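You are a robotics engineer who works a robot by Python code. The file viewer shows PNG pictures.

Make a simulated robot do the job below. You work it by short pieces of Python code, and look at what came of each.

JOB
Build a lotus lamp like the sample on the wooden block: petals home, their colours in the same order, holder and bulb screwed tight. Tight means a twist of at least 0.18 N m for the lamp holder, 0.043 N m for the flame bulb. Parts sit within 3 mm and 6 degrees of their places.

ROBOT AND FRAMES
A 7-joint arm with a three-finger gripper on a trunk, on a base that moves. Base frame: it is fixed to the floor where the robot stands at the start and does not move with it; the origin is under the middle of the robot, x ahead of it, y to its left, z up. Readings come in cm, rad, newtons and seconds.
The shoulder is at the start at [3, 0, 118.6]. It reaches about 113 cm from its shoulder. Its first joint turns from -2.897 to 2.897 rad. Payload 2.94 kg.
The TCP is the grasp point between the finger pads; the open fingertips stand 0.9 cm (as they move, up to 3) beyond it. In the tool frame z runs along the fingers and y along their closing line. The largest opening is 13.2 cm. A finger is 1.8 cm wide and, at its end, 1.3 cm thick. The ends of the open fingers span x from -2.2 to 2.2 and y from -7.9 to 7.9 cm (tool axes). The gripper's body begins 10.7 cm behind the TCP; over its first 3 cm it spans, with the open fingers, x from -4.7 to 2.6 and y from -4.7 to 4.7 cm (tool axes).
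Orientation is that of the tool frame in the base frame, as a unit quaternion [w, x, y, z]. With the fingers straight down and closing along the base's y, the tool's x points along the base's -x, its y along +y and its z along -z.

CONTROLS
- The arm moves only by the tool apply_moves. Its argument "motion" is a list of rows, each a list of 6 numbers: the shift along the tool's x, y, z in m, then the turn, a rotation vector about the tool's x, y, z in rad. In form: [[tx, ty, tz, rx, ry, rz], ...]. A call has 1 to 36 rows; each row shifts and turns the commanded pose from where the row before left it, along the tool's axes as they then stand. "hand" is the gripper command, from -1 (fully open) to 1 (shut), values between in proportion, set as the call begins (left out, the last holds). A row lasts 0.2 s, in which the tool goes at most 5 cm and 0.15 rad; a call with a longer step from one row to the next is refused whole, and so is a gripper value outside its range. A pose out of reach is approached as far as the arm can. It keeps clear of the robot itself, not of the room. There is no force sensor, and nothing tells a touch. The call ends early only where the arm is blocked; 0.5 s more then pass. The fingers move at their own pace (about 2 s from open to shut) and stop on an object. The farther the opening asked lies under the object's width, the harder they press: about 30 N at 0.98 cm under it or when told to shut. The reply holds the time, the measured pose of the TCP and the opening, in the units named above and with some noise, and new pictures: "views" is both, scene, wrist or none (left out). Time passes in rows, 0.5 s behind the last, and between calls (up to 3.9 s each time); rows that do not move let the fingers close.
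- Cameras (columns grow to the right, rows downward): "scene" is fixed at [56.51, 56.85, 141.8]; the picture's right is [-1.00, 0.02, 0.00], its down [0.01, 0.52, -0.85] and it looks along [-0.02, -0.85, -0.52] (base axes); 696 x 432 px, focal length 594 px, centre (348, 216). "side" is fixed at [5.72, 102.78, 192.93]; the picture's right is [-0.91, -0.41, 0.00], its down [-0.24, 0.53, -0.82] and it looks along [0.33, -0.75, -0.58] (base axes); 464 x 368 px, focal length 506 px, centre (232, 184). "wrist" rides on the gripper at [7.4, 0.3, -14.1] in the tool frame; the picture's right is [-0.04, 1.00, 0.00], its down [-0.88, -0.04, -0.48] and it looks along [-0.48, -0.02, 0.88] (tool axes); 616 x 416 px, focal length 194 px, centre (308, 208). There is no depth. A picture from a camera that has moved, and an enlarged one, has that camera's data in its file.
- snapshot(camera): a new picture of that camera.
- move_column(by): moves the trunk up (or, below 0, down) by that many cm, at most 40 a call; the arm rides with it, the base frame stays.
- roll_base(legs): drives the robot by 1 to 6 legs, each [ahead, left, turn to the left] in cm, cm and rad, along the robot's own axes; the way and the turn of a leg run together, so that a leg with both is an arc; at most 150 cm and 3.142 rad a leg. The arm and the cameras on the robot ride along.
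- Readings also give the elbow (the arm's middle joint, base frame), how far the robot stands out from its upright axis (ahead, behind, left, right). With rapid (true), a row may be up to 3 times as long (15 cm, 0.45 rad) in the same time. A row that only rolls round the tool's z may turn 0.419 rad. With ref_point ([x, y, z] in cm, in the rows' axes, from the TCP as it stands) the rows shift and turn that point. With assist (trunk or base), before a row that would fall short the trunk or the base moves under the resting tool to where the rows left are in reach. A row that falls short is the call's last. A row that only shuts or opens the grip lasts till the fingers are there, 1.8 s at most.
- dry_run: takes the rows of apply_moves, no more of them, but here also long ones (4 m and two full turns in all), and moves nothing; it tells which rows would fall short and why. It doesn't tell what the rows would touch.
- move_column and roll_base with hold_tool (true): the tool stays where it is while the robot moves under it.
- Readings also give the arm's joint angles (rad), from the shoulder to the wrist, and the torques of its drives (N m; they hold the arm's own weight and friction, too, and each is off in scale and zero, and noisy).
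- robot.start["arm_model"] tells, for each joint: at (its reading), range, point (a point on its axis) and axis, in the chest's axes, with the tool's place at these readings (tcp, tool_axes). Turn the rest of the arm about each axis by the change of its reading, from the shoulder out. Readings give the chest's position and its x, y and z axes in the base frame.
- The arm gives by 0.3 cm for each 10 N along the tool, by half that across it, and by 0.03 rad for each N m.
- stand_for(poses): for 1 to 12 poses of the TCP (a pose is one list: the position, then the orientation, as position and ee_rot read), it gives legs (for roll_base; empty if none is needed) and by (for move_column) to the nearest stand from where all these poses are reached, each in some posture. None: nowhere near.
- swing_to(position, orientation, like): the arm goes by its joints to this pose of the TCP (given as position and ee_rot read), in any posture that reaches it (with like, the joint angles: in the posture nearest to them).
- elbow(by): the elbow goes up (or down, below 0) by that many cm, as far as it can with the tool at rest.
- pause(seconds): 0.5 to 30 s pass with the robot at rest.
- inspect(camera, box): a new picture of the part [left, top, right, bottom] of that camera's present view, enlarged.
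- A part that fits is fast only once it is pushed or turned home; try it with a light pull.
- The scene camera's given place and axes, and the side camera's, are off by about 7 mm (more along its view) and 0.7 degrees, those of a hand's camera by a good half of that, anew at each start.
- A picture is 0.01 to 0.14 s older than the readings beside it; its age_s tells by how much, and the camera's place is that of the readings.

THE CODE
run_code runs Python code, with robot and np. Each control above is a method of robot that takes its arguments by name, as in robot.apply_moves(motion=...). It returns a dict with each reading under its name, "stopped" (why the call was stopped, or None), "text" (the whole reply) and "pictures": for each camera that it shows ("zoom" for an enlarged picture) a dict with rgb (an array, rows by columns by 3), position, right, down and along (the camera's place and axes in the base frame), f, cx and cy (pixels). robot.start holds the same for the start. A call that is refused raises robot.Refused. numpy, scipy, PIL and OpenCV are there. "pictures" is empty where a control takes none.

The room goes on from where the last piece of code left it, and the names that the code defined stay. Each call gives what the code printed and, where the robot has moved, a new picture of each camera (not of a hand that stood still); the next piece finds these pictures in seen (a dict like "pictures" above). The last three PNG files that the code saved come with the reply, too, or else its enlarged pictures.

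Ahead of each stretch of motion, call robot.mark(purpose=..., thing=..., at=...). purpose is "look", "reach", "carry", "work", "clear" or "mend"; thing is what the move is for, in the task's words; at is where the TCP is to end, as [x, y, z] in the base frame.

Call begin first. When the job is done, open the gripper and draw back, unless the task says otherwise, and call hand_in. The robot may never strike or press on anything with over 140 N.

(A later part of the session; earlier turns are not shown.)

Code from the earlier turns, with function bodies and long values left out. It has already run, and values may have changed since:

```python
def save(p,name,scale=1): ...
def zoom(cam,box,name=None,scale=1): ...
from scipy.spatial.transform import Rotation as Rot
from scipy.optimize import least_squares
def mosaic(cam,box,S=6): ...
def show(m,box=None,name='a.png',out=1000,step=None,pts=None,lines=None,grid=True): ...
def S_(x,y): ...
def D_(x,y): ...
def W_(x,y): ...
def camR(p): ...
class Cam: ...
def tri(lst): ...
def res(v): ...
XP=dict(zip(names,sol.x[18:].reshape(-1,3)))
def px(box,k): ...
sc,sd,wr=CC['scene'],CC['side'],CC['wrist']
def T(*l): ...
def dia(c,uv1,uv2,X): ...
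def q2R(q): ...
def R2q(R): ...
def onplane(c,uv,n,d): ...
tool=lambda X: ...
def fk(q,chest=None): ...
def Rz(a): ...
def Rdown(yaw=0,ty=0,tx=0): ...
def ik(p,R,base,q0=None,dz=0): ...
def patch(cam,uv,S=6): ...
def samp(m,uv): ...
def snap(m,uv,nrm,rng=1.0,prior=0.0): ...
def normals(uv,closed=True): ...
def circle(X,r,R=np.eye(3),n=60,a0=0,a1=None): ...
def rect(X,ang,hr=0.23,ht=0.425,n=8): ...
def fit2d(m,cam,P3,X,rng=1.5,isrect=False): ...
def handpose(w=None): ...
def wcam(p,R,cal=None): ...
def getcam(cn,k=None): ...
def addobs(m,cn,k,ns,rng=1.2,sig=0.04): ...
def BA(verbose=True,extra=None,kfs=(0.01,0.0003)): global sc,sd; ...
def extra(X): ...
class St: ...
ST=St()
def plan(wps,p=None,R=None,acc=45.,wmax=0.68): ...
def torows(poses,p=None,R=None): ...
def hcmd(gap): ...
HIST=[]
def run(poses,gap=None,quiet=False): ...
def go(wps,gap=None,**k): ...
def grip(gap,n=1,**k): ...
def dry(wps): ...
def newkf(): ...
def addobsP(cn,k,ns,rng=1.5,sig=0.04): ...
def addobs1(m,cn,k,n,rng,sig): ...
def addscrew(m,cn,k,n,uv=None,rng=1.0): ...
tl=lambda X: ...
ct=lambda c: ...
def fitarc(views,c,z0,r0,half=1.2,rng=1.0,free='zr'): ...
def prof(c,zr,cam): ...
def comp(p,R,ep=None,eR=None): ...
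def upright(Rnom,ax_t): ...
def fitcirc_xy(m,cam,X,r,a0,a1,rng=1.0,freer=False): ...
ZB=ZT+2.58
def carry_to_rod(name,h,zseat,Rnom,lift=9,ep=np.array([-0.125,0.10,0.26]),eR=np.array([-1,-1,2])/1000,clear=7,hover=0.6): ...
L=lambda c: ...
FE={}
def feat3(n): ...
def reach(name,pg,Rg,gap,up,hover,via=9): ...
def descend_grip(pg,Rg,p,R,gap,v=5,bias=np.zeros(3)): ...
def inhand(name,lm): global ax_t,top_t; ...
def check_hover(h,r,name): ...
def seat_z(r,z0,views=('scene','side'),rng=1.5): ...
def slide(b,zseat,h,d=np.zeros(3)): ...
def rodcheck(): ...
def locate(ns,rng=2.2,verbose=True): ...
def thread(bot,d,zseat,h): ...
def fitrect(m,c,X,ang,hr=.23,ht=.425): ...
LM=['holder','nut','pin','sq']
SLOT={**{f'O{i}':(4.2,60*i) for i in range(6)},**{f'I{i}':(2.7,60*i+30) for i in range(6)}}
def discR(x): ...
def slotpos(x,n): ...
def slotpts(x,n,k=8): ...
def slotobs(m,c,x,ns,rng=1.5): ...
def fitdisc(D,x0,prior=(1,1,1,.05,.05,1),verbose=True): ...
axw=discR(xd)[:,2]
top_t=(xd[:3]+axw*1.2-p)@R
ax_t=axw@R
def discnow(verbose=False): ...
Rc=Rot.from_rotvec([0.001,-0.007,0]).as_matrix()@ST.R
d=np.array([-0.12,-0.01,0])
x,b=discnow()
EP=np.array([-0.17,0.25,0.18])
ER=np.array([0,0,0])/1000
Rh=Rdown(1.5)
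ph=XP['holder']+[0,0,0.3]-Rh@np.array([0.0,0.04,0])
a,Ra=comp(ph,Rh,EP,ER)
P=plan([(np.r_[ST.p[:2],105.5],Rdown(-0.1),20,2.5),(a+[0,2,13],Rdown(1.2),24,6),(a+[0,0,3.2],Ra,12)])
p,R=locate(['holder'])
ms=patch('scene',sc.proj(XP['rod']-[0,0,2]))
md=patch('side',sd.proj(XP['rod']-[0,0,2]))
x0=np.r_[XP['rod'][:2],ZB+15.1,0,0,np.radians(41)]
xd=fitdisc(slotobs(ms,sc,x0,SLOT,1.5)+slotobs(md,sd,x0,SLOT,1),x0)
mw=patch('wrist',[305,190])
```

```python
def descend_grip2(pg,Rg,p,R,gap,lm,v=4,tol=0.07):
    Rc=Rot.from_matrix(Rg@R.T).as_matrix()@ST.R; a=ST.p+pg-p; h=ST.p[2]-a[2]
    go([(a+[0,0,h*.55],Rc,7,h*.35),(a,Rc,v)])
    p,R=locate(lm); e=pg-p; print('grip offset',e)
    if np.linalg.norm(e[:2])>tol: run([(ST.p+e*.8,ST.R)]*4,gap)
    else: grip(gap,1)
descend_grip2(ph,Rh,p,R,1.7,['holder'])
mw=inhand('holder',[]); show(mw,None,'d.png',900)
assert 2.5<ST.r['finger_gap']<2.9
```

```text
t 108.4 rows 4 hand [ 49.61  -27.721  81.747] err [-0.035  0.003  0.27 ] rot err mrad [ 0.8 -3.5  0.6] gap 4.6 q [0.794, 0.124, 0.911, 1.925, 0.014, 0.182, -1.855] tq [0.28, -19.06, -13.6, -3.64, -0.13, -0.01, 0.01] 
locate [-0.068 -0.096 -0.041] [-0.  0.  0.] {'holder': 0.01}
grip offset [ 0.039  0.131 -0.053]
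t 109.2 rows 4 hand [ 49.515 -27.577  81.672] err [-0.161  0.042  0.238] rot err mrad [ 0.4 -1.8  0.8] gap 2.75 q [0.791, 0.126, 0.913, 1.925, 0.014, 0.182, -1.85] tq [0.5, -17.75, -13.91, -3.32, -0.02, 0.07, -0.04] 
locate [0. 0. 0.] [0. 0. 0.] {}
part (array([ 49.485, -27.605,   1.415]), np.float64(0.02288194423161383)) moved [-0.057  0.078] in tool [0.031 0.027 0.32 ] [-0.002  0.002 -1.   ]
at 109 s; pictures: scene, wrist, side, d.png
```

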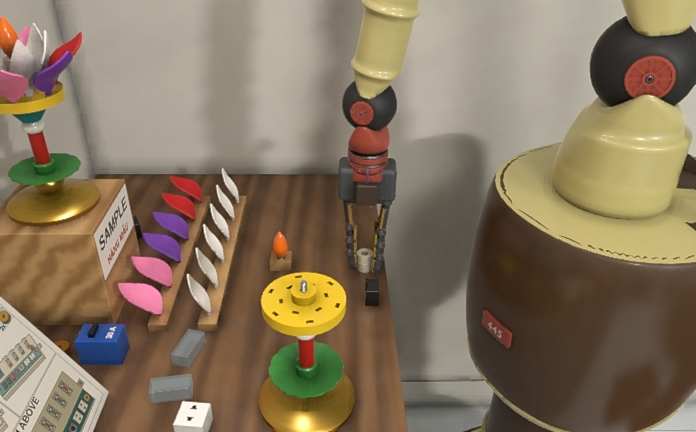

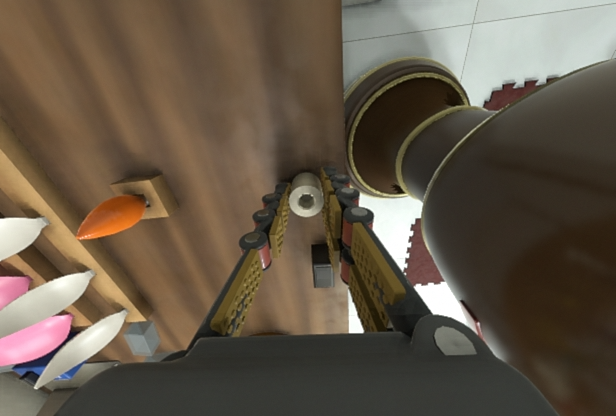

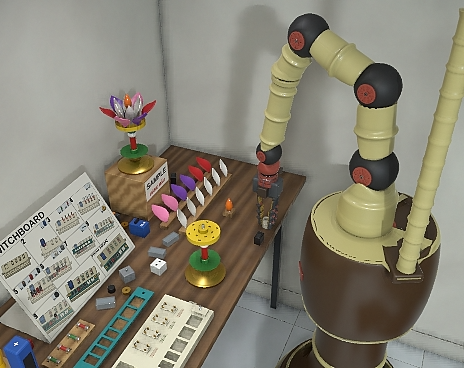

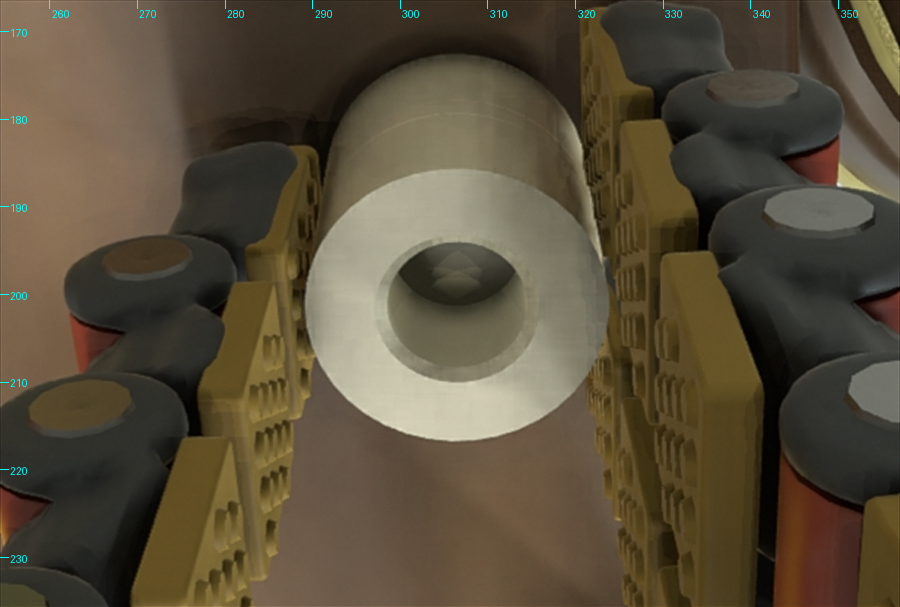

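```python
def setdisc(x):
    global xd; xd=x.copy()
    for n in SLOT:
        XP[n]=slotpos(xd,n)[0]; FE[n]=(lambda X,n=n:(slotpts(xd,n),True))
setdisc(xd)
def visible_slots(p,R,extra_r=1.5):
    # slots not hidden by fingers or the held part
    c=wcam(p,R); out=[]
    for n in SLOT:
        u=c.proj(XP[n])
        if u[1]<163 or (u[0]<262 and u[1]<186) or (u[0]>345 and u[1]<170): out.append(n)
    return out
Rt=upright(Rdown(3.25),ax_t); tgt=XP['rod']+[0,0,3.2+0.5]-Rt@top_t
a,Ra=comp(tgt,Rt,np.array([-0.15,0.22,0.2]),np.zeros(3))
u=ST.p-a; u[2]=0; u/=np.linalg.norm(u)
P=plan([(ST.p+[0,0,10],Rdown(1.75),18,5),(a+u*7+[0,0,2.5],Rdown(3.0),24,4),(a+[0,0,1.5],Ra,12,1.2),(a,Ra,5)])
print(len(P)); print(np.array([p_ for p_,_ in P])); print(robot.dry_run(motion=torows(P))['text'])
robot.mark(purpose='carry',thing='lamp holder',at=[float(x) for x in tgt-[0,0,1]])
r=run(P); print(ST.hp-tgt)
LM=visible_slots(*handpose())+['nut','pin','sq']; print(LM)
p,R,bot,ms,md,mw=check_hover(3.2,[(3.2,1.41)],'holder')
```

```text
18
[[ 49.676 -27.619  82.261]
 [ 49.676 -27.619  84.74 ]
 [ 49.721 -27.481  88.174]
 [ 50.096 -26.315  91.238]
 [ 50.717 -24.388  93.273]
 [ 51.459 -22.083  94.703]
 [ 52.211 -19.746  96.082]
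 [ 52.964 -17.409  97.462]
 [ 53.717 -15.072  98.842]
 [ 54.469 -12.735 100.222]
 [ 55.222 -10.397 101.601]
 [ 55.976  -8.055 102.971]
 [ 56.793  -5.518 103.944]
 [ 57.499  -3.324 104.228]
 [ 58.201  -1.144 104.061]
 [ 58.851   0.875 103.664]
 [ 59.03    1.43  102.846]
 [ 59.04    1.462 102.169]]
every row is in reach
t 113.9 rows 18 hand [ 58.973   1.638 102.387] err [-0.068  0.176  0.217] rot err mrad [-3.3  0.4 -2.9] gap 2.75 q [0.068, -0.003, 0.578, 1.836, -0.003, 0.733, -2.864] tq [0.39, -19.02, -16.52, -10.52, -0.17, 0.05, -0.03] 
[ 0.082 -0.044  0.017]
['O0', 'O5', 'I4', 'I5', 'nut', 'pin', 'sq']
locate [ 0.016 -0.055 -0.045] [ 0.2  0.2 -0. ] {'O0': 0.07, 'O5': 0.04, 'I4': 0.07, 'I5': 0.01, 'pin': 0.18, 'sq': 0.05}
top [ 59.022   1.558 102.023] (array([59.023,  1.557,  1.415]), np.float64(0.023373173820816846)) axis [0.001 0.003 1.   ] bot-rod [ 0.096 -0.11   0.473]
at 114 s; pictures: scene, wrist, side, a.png, b.png, c.png
```

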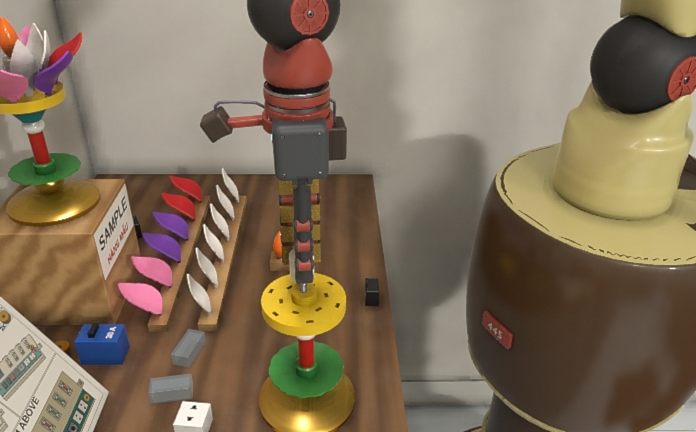

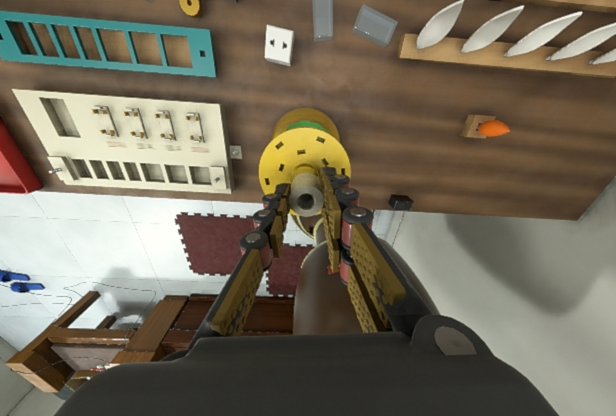

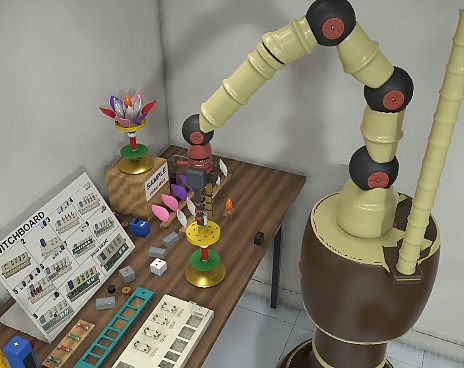

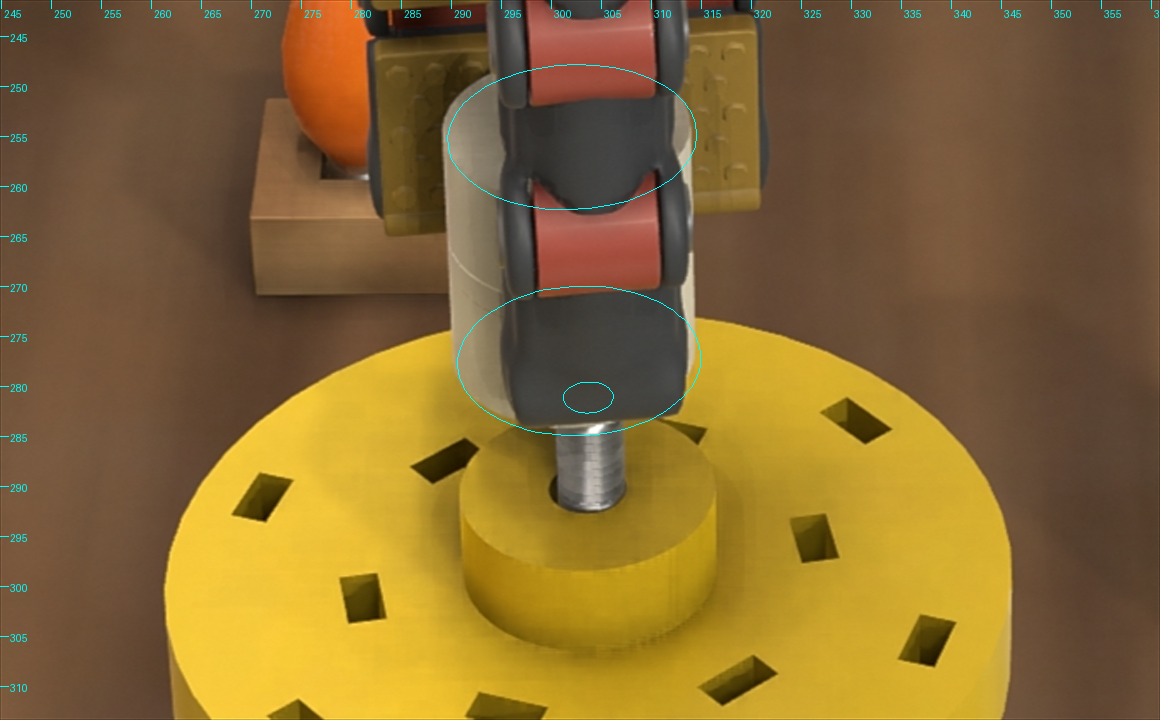

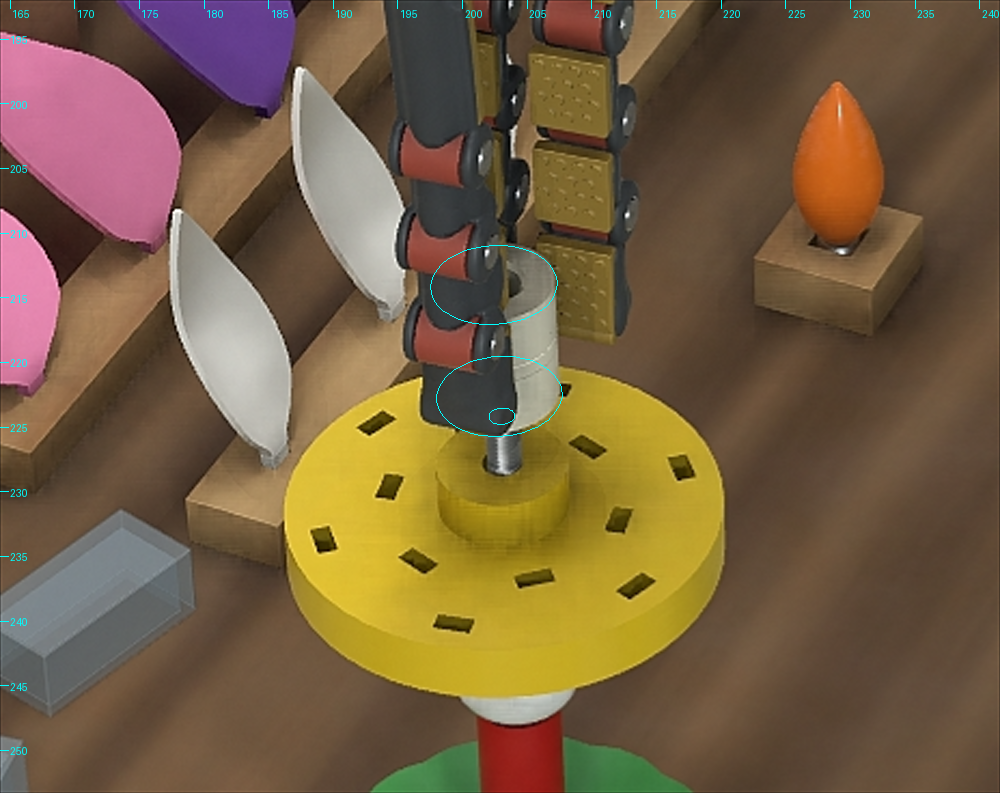

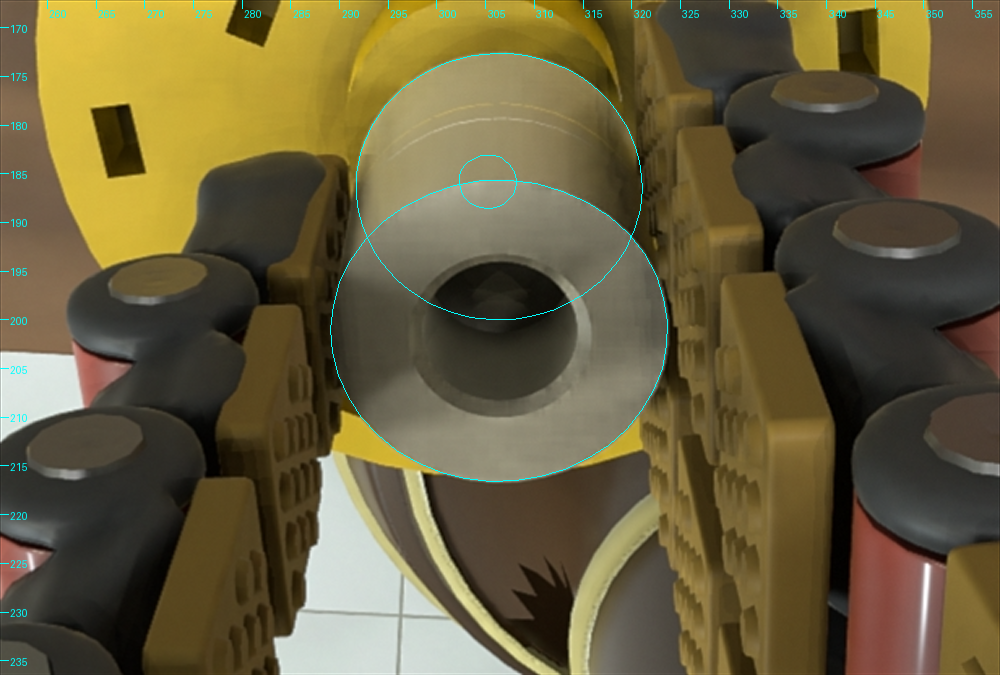

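```python
def ztip(g): return 2.62-(6.1-np.sqrt(6.1**2-(g/2-2.0)**2))
def handboxes(g,m=0.0):
    zt=ztip(g); B=[]
    for xc,sg in ((0,-1),(1.3,1),(-1.3,1)):
        for hw,th,z0,z1 in ((.95,1.4,zt-2.6,zt),(1.08,2.2,zt-9.4,zt-2.15)):
            ys=sorted([sg*g/2,sg*(g/2+th)]); B.append(([xc-hw-m,ys[0]-m,z0-m],[xc+hw+m,ys[1]+m,z1+m]))
        ys=sorted([sg*min(g/2,2.2),sg*max(g/2+2.2,4.4)]); B.append(([xc-1.08,ys[0],-11.5],[xc+1.08,ys[1],zt-9]))
    B.append(([-4.7,-4.7,-20],[2.6,4.7,-10.9]))
    return np.array(B)
def occluded(cam,X,hand,m=0.06):
    p,R,g=hand; o=(cam.pos-p)@R; d=(X-p)@R-o; out=np.zeros(len(X),bool)
    d=np.where(np.abs(d)<1e-9,1e-9,d)
    for lo_,hi_ in handboxes(g,m):
        t1=(lo_-o)/d; t2=(hi_-o)/d; tn=np.minimum(t1,t2).max(1); tf=np.maximum(t1,t2).min(1)
        out|=(tn<tf)&(tn<1.0)&(tf>0)
    return out
def edgefit(views,model,x0,prior,hand=None,rngs=(1.5,.8,.4),verbose=True,fs=0.08,minb=3,maskf=None):
    x=np.array(x0,float); x0=x.copy(); prior=np.array(prior,float)
    for rng in rngs:
        D=[]
        for m,c in views:
            Ls=model(x,c); P3=np.concatenate(Ls); uv=c.proj(P3); n=np.concatenate([normals(c.proj(L),False) for L in Ls])
            ok=(uv[:,0]>m['l']+2)&(uv[:,0]<m['l']+m['rgb'].shape[1]/m['S']-2)&(uv[:,1]>m['t']+2)&(uv[:,1]<m['t']+m['rgb'].shape[0]/m['S']-2)
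            if hand is not None: ok&=~occluded(c,P3,hand)
            if maskf is not None: ok&=maskf(c,P3)
            s_,b=snap(m,uv,n,rng*(0.6 if c.name=='side' else 1),prior=.4); ok&=b>minb
            D.append((c,ok,(uv+s_[:,None]*n)[ok],n[ok],np.sqrt(np.minimum(b[ok]/12,1))))
        def f(y): return np.concatenate([((c.proj(np.concatenate(model(y,c))[ok])-e)*n).sum(1)*w/fs/(2.5 if c.name=='wrist' else 1) for c,ok,e,n,w in D]+[(y-x0)/prior])
        x=least_squares(f,x,loss='soft_l1' if rng==rngs[0] else 'cauchy',f_scale=1.5,x_scale=prior).x
    if verbose:
        print('fit',x,[(c.name,int(ok.sum()),round(float(np.median(np.abs(((c.proj(np.concatenate(model(x,c))[ok])-e)*n).sum(1)))),3) if ok.any() else None) for c,ok,e,n,w in D])
    return x
def tiltR(a,b): return Rot.from_rotvec([a,b,0]).as_matrix()
def holder_model(x,c):
    R=tiltR(x[3],x[4]); top=x[:3]; bot=top-R[:,2]*3.2; v=(c.pos-bot)@R; a=np.arctan2(v[1],v[0]); h=np.arccos(1.405/np.hypot(v[0],v[1]))
    L=[circle(top,1.405,R,70,0,2*np.pi),circle(bot,1.405,R,35,a-h,a+h)]
    for s_ in (-1,1):
        e=R@np.array([np.cos(a+s_*h),np.sin(a+s_*h),0])*1.405; L.append(np.linspace(top+e,bot+e,20)[1:-1])
    return L
def fit_holder(p,R,top,showit=True,rngs=(1.5,.8,.4)):
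    wc=wcam(p,R); V=[(patch('scene',sc.proj(top-[0,0,2])),sc),(patch('side',sd.proj(top-[0,0,2])),sd),(patch('wrist',wc.proj(top-[0,0,2])),wc)]
    x=edgefit(V,holder_model,np.r_[top,0,0],[.3,.3,.3,.02,.02],(p,R,ST.r['finger_gap']),rngs)
    if showit:
        for (m,c),n in zip(V,'abc'):
            u=c.proj(top-[0,0,2]); w={'scene':30,'side':13,'wrist':32}[c.name]
            show(m,[u[0]-w,u[1]-w,u[0]+w,u[1]+w],n+'.png',720,lines=[c.proj(L) for L in holder_model(x,c)])
    b=x[:3]-tiltR(x[3],x[4])[:,2]*3.2; print('holder bottom - rod top',b-XP['rod'],'top in tool',(x[:3]-p)@R); return x,b
xh,bot=fit_holder(p,R,p+R@top_t)
```

```text
fit [ 59.085   1.564 102.146  -0.002  -0.   ] [('scene', 51, 0.031), ('side', 54, 0.043), ('wrist', 90, 0.048)]
holder bottom - rod top [ 0.161 -0.101  0.596] top in tool [0.094 0.029 0.196]
at 114 s; pictures: a.png, b.png, c.png
```

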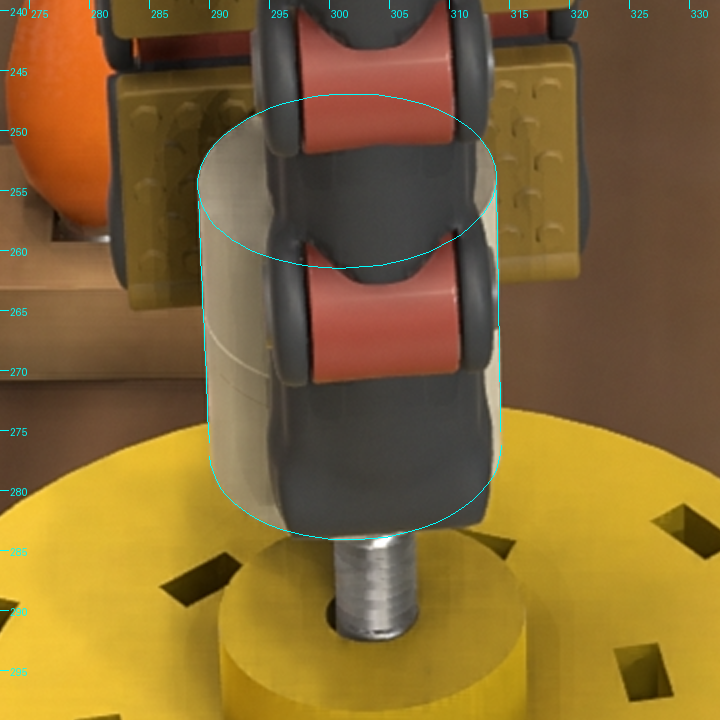

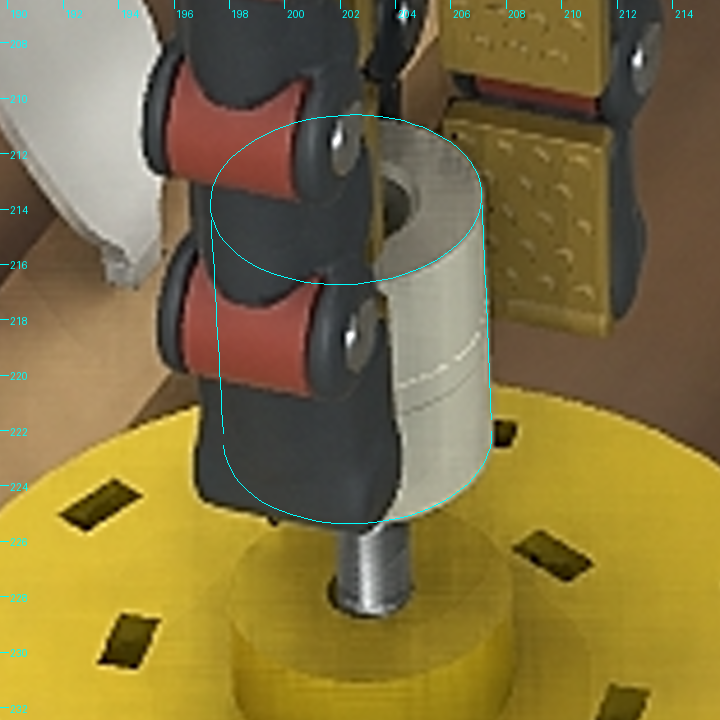

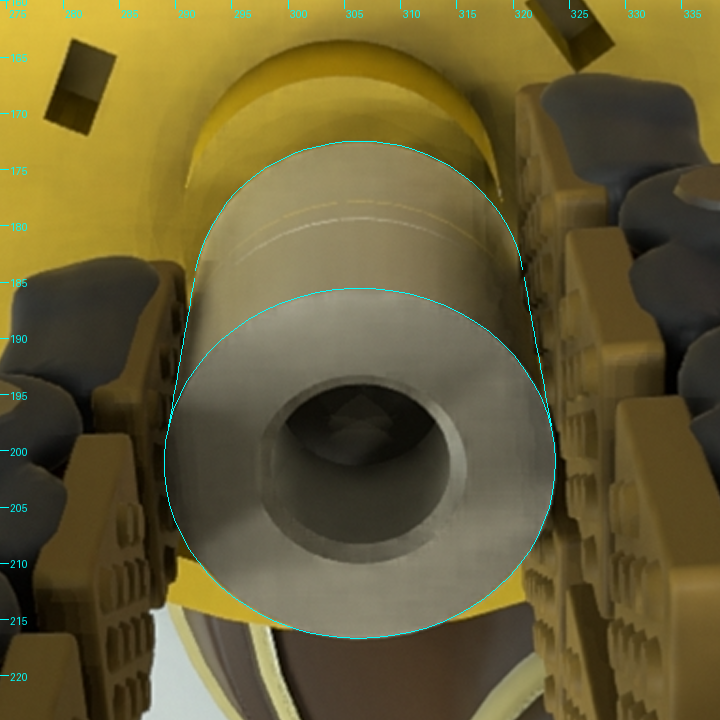

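```python
top_t=(xh[:3]-p)@R
def holdernow(showit=False):
    global LM
    LM=visible_slots(*handpose())+['nut','pin','sq']
    p,R=locate(LM,verbose=False); xh,b=fit_holder(p,R,p+R@top_t,showit); print('hand',p,'true-cmd',p-ST.p); return p,R,xh,b
d=np.array([-0.14,0.09,0])
go([(ST.p+d+[0,0,-0.25],None,1.0,0.05),(ST.p+d+[0,0,-0.95],None,1.6)])
p,R,xh,b=holdernow(True)
```

```text
t 115.1 rows 4 hand [ 58.721   1.818 101.403] err [-0.18   0.266  0.184] rot err mrad [-3.2  1.2 -2.6] gap 2.75 q [0.063, 0.003, 0.59, 1.838, -0.005, 0.712, -2.855] tq [-0.02, -19.06, -16.85, -9.67, 0.04, -0.06, -0.06] 
fit [ 58.888   1.726 101.21   -0.003  -0.001] [('scene', 51, 0.037), ('side', 53, 0.059), ('wrist', 88, 0.125)]
holder bottom - rod top [-0.033  0.058 -0.34 ] top in tool [0.109 0.016 0.195]
hand [ 58.778   1.731 101.404] true-cmd [-0.123  0.178  0.185]
at 115 s; pictures: scene, wrist, side, a.png, b.png, c.png
```

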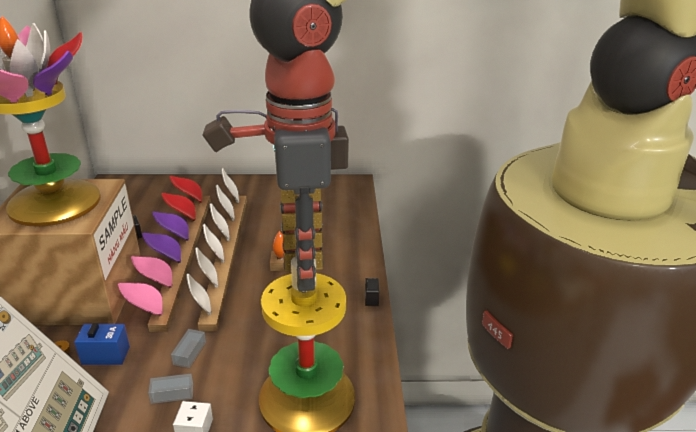

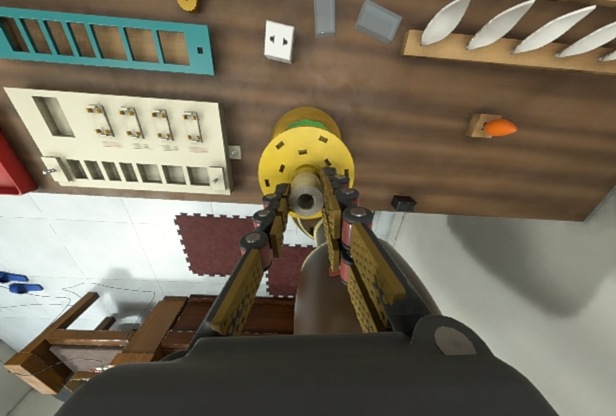

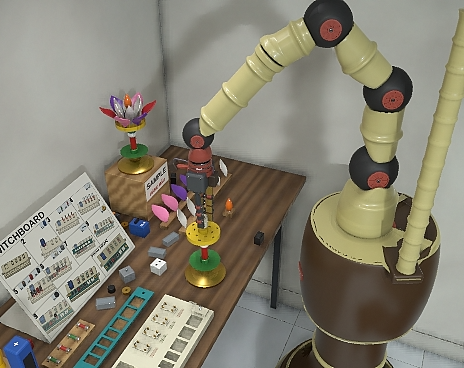

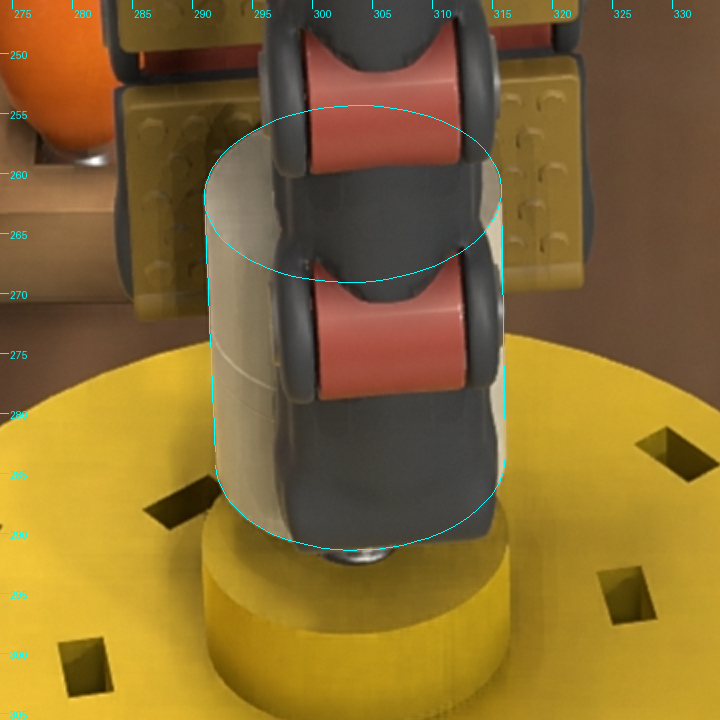

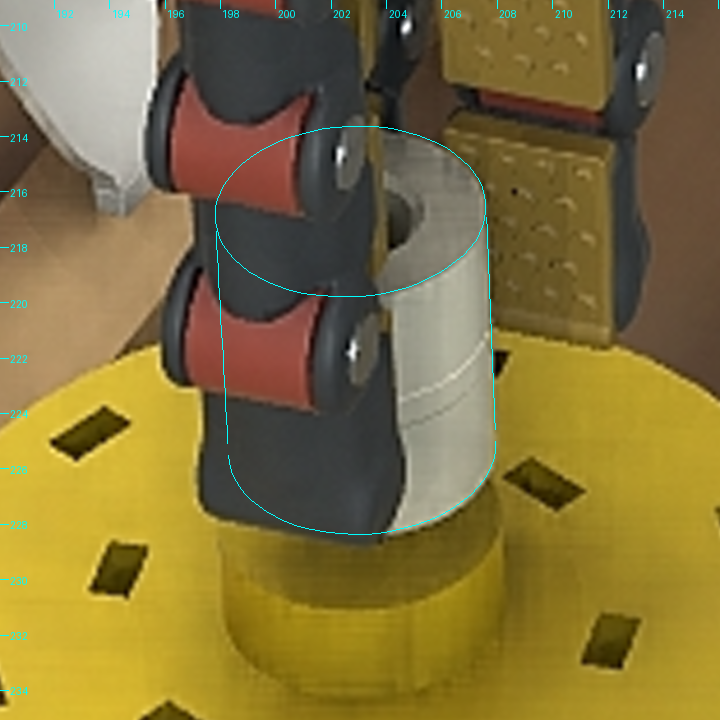

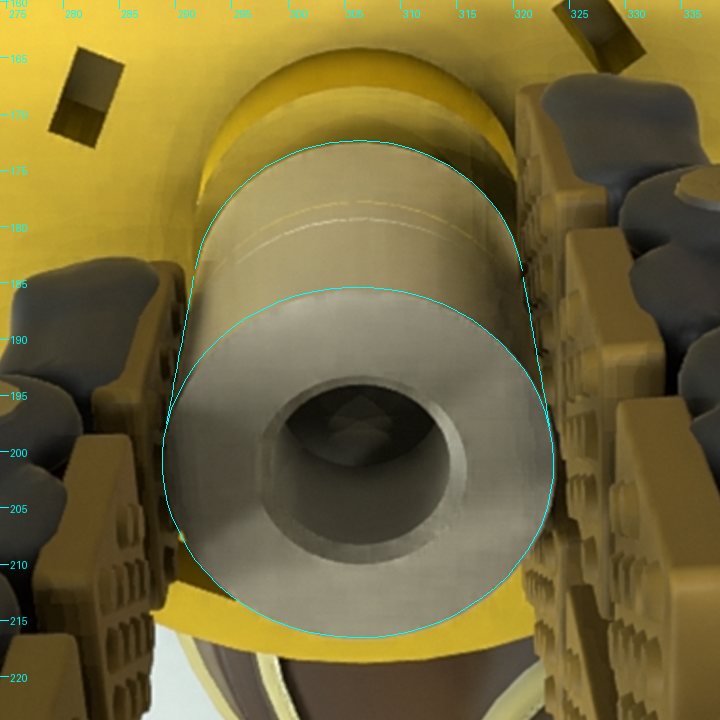

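```python
robot.mark(purpose='work',thing='lamp holder',at=[58.9,1.66,100.45])
go([(ST.p+[0.02,-0.03,-0.4],None,1.2)])
p,R,xh,b=holdernow(False)
save({'rgb':patch('scene',sc.proj(b))['rgb']},'a.png')
```

```text
t 115.9 rows 2 hand [ 58.789   1.728 100.979] err [-0.132  0.205  0.159] rot err mrad [-2.4  0.7 -1.1] gap 2.75 q [0.065, 0.007, 0.593, 1.84, -0.003, 0.702, -2.859] tq [-0.2, -19.69, -16.02, -9.2, -0.12, 0.38, 0.04] 
fit [ 58.929   1.658 100.751  -0.      0.   ] [('scene', 50, 0.037), ('side', 55, 0.029), ('wrist', 91, 0.066)]
holder bottom - rod top [ 0.005 -0.001 -0.799] top in tool [0.073 0.029 0.236]
hand [ 58.854   1.679 100.987] true-cmd [-0.066  0.157  0.168]
at 116 s; pictures: scene, wrist, side, a.png
```

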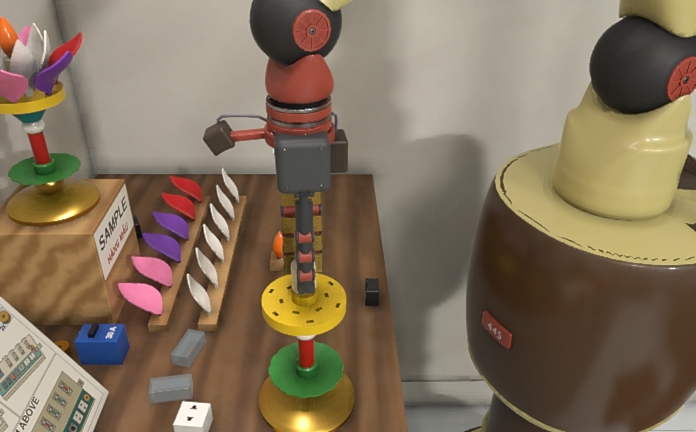

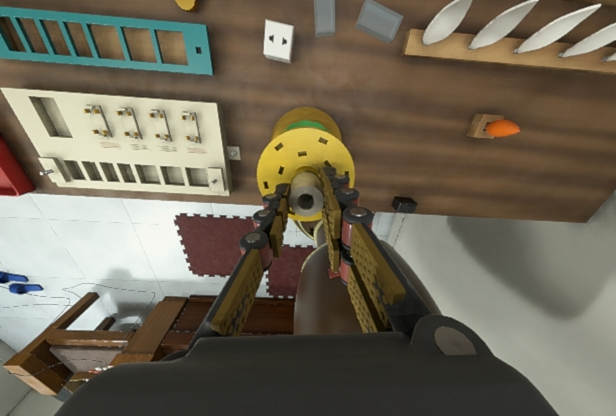

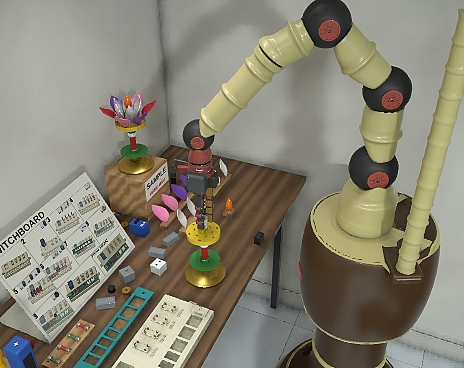

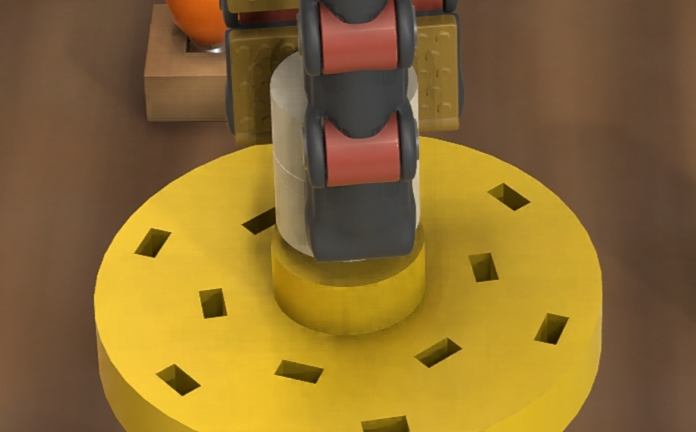

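```python
go([(ST.p+[0.0,0,-0.3],None,1.0)])
p,R,xh,b=holdernow(False)
save({'rgb':patch('scene',sc.proj(b))['rgb']},'a.png')
```

```text
t 116.5 rows 2 hand [ 58.791   1.74  100.973] err [-0.13   0.218  0.454] rot err mrad [-3.7 -0.1 -1.2] gap 2.75 q [0.063, 0.009, 0.593, 1.838, -0.007, 0.702, -2.855] tq [-1.66, -15.51, -14.35, -8.02, 0.61, 0.03, -0.03] 
fit [ 58.926   1.66  100.753  -0.     -0.002] [('scene', 51, 0.034), ('side', 54, 0.027), ('wrist', 91, 0.049)]
holder bottom - rod top [ 0.007  0.001 -0.797] top in tool [0.073 0.03  0.235]
hand [ 58.85    1.683 100.987] true-cmd [-0.071  0.16   0.468]
at 117 s; pictures: scene, wrist, side, a.png
```

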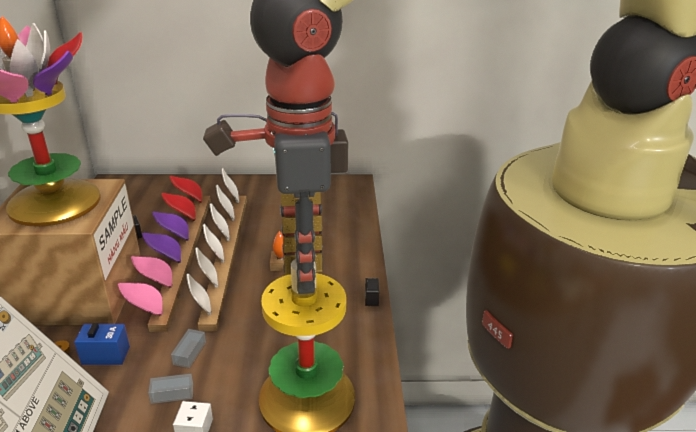

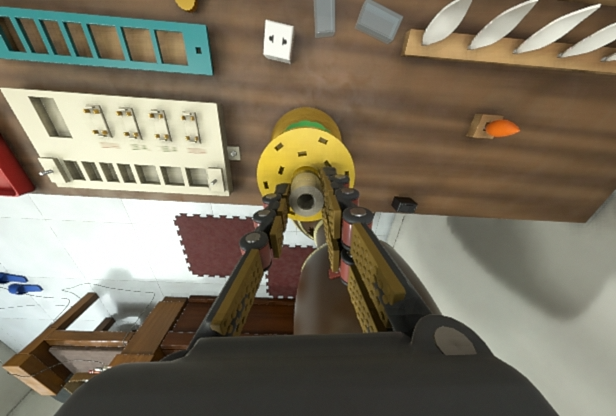

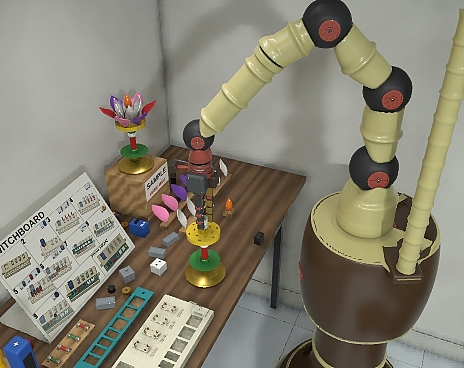

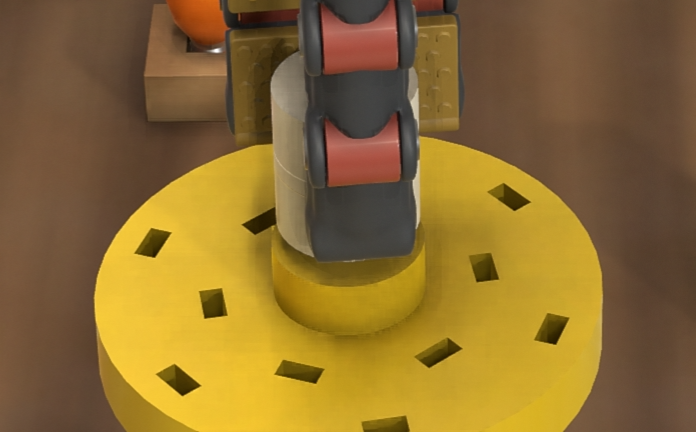

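```python
def roll(ang,dz=0,gap=None,ref=None,step=0.4,shift=np.zeros(3),ramp=True,quiet=False):
    """roll round the tool's z by ang (clockwise from above if >0), sinking dz, about the point ref (tool frame)"""
    n=int(np.ceil(abs(ang)/step))
    w=np.ones(n)
    if ramp and n>=4: w=np.r_[.5,np.ones(n-1),.5]
    fr=np.cumsum(w)/w.sum(); ref=np.zeros(3) if ref is None else np.array(ref); c=ST.p+ST.R@ref
    poses=[]
    for f in fr:
        R=ST.R@Rz(ang*f); poses.append((c+[0,0,-dz*f]+shift*min(1,f*3)-R@ref,R))
    rows=torows(poses); pure=(dz==0 and not ref.any() and not np.any(shift))
    if pure: rows=[[0,0,0,0,0,r_[5]] for r_ in rows]
    kw={} if gap is None else {'hand':hcmd(gap)}
    if not pure and max(abs(r_[5]) for r_ in rows)>0.149: kw['rapid']=True
    r=robot.apply_moves(motion=rows,views='wrist',**kw)
    ST.p,ST.R=poses[-1][0].copy(),poses[-1][1].copy(); ST.hp,ST.hR=handpose(r['pictures']['wrist']); ST.r=r
    ST.ep=ST.hp-ST.p; ST.eR=Rot.from_matrix(ST.hR@ST.R.T).as_rotvec()
    HIST.append(dict(p=ST.p,R=ST.R,hp=ST.hp,hR=ST.hR,**{k:v for k,v in r.items() if k not in('pictures',)}))
    if not quiet or r['stopped']: print('t',r['time'],'rows',len(rows),'err',ST.ep,'rot err mrad',np.round(ST.eR*1000,1),'gap',r['finger_gap'],'q',r['joint angles'],'tq',r['joint torques'])
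    if r['stopped']: print(r['text']); raise RuntimeError('stopped')
    return r
roll(2.9,dz=0.06,ref=[0.07,0.03,0],shift=np.array([0,0,0.18]),step=0.36)
p,R,xh,b=holdernow(True)
```

```text
t 118.9 rows 10 err [-0.074  0.267  0.253] rot err mrad [-2.1  2.7  0. ] gap 2.75 q [0.066, 0.009, 0.599, 1.833, 0.0, 0.702, 0.033] tq [-1.84, -18.01, -15.68, -7.96, 0.69, 0.88, -0.04]
fit [ 58.968   1.671 100.683   0.      0.001] [('scene', 4, 0.024), ('side', 4, 0.04), ('wrist', 89, 0.043)]
holder bottom - rod top [ 0.041  0.013 -0.867] top in tool [0.106 0.017 0.195]
hand [ 59.074   1.692 100.878] true-cmd [0.005 0.196 0.239]
at 119 s; pictures: scene, wrist, side, a.png, b.png, c.png
```

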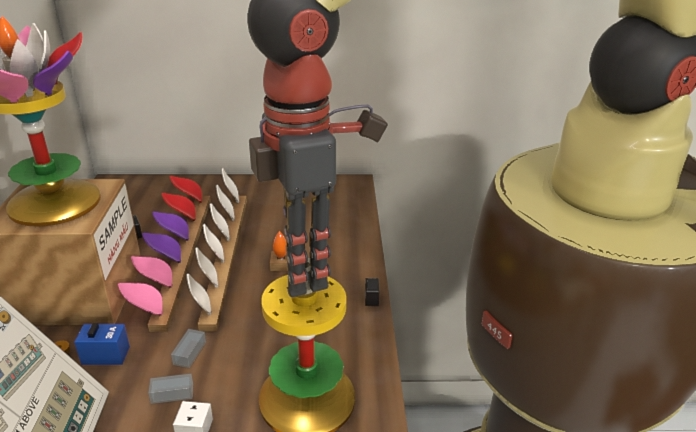

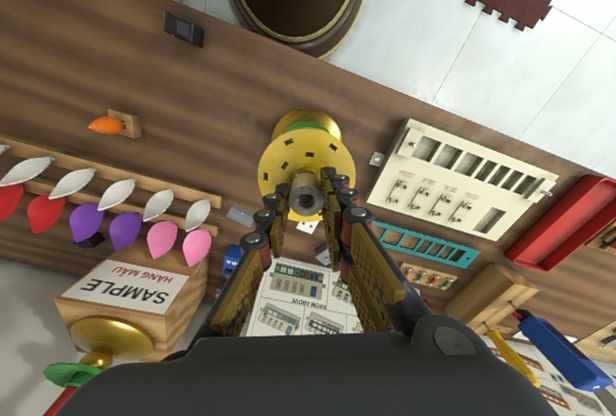

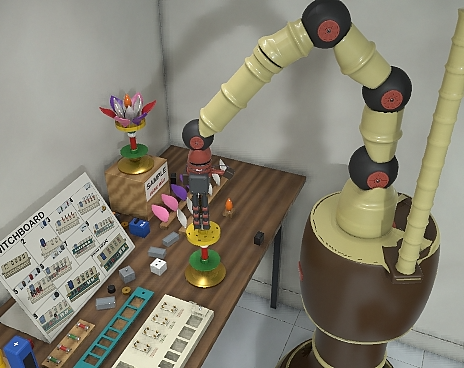

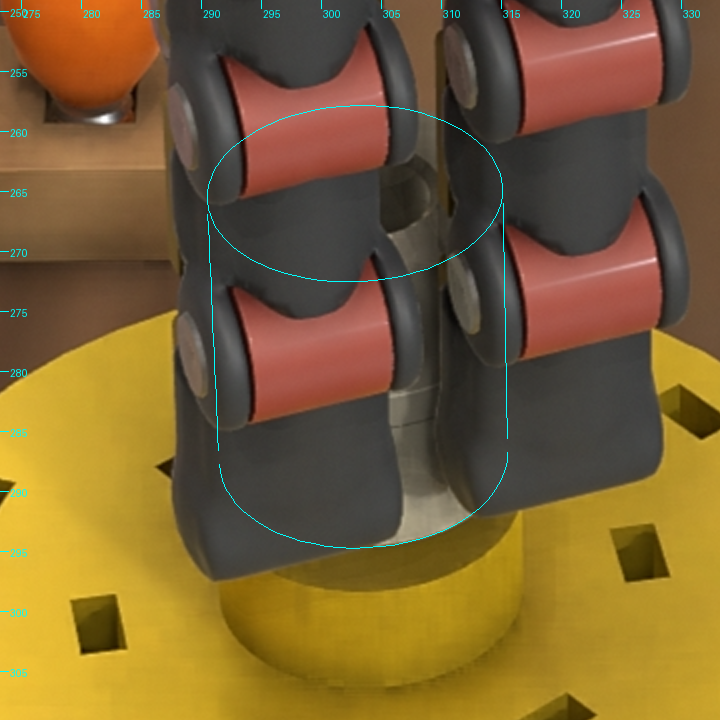

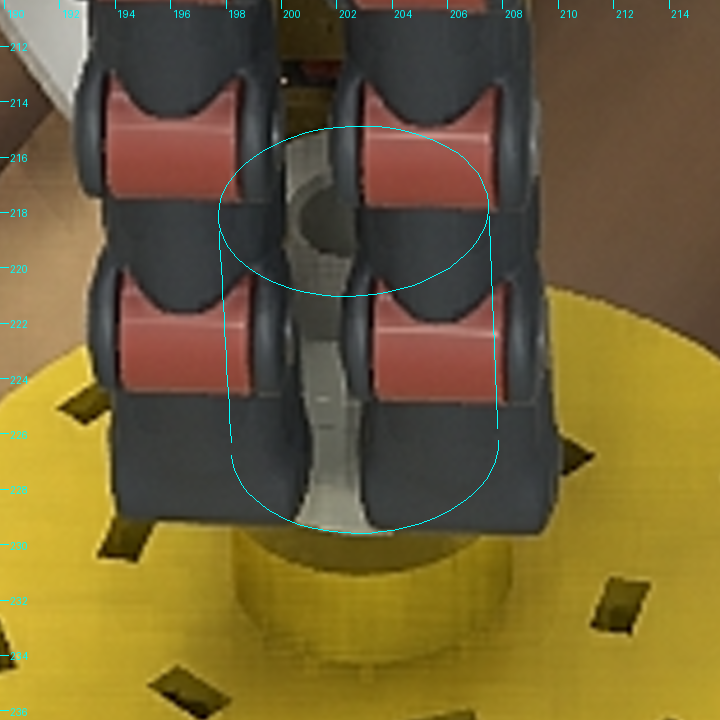

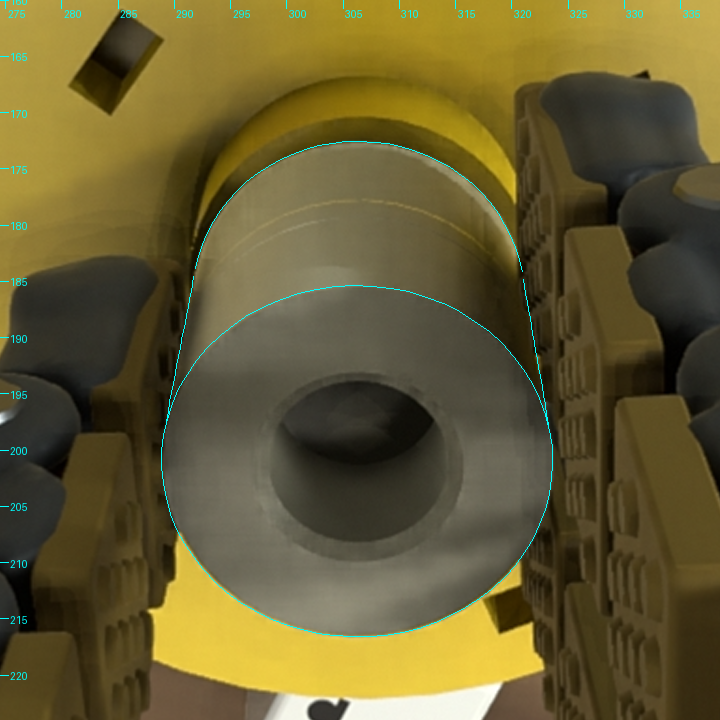

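```python
roll(2.85,dz=0.08,ref=[0.07,0.03,0],shift=np.array([0.05,-0.04,0.0]),step=0.36)
p,R,xh,b=holdernow(True)
```

```text
t 121.1 rows 9 err [-0.083  0.176  0.312] rot err mrad [-0.7  0.3 -0.1] gap 2.75 q [0.066, 0.009, 0.6, 1.833, -0.003, 0.702, 2.887] tq [-0.57, -17.66, -15.6, -9.81, -0.11, -0.79, -0.12]
fit [ 58.933   1.651 100.636   0.002   0.002] [('scene', 62, 0.045), ('side', 52, 0.037), ('wrist', 90, 0.226)]
holder bottom - rod top [ 0.003  0.    -0.914] top in tool [0.064 0.026 0.179]
hand [ 58.867   1.635 100.815] true-cmd [-0.102  0.192  0.256]
at 121 s; pictures: scene, wrist, side, a.png, b.png, c.png
```

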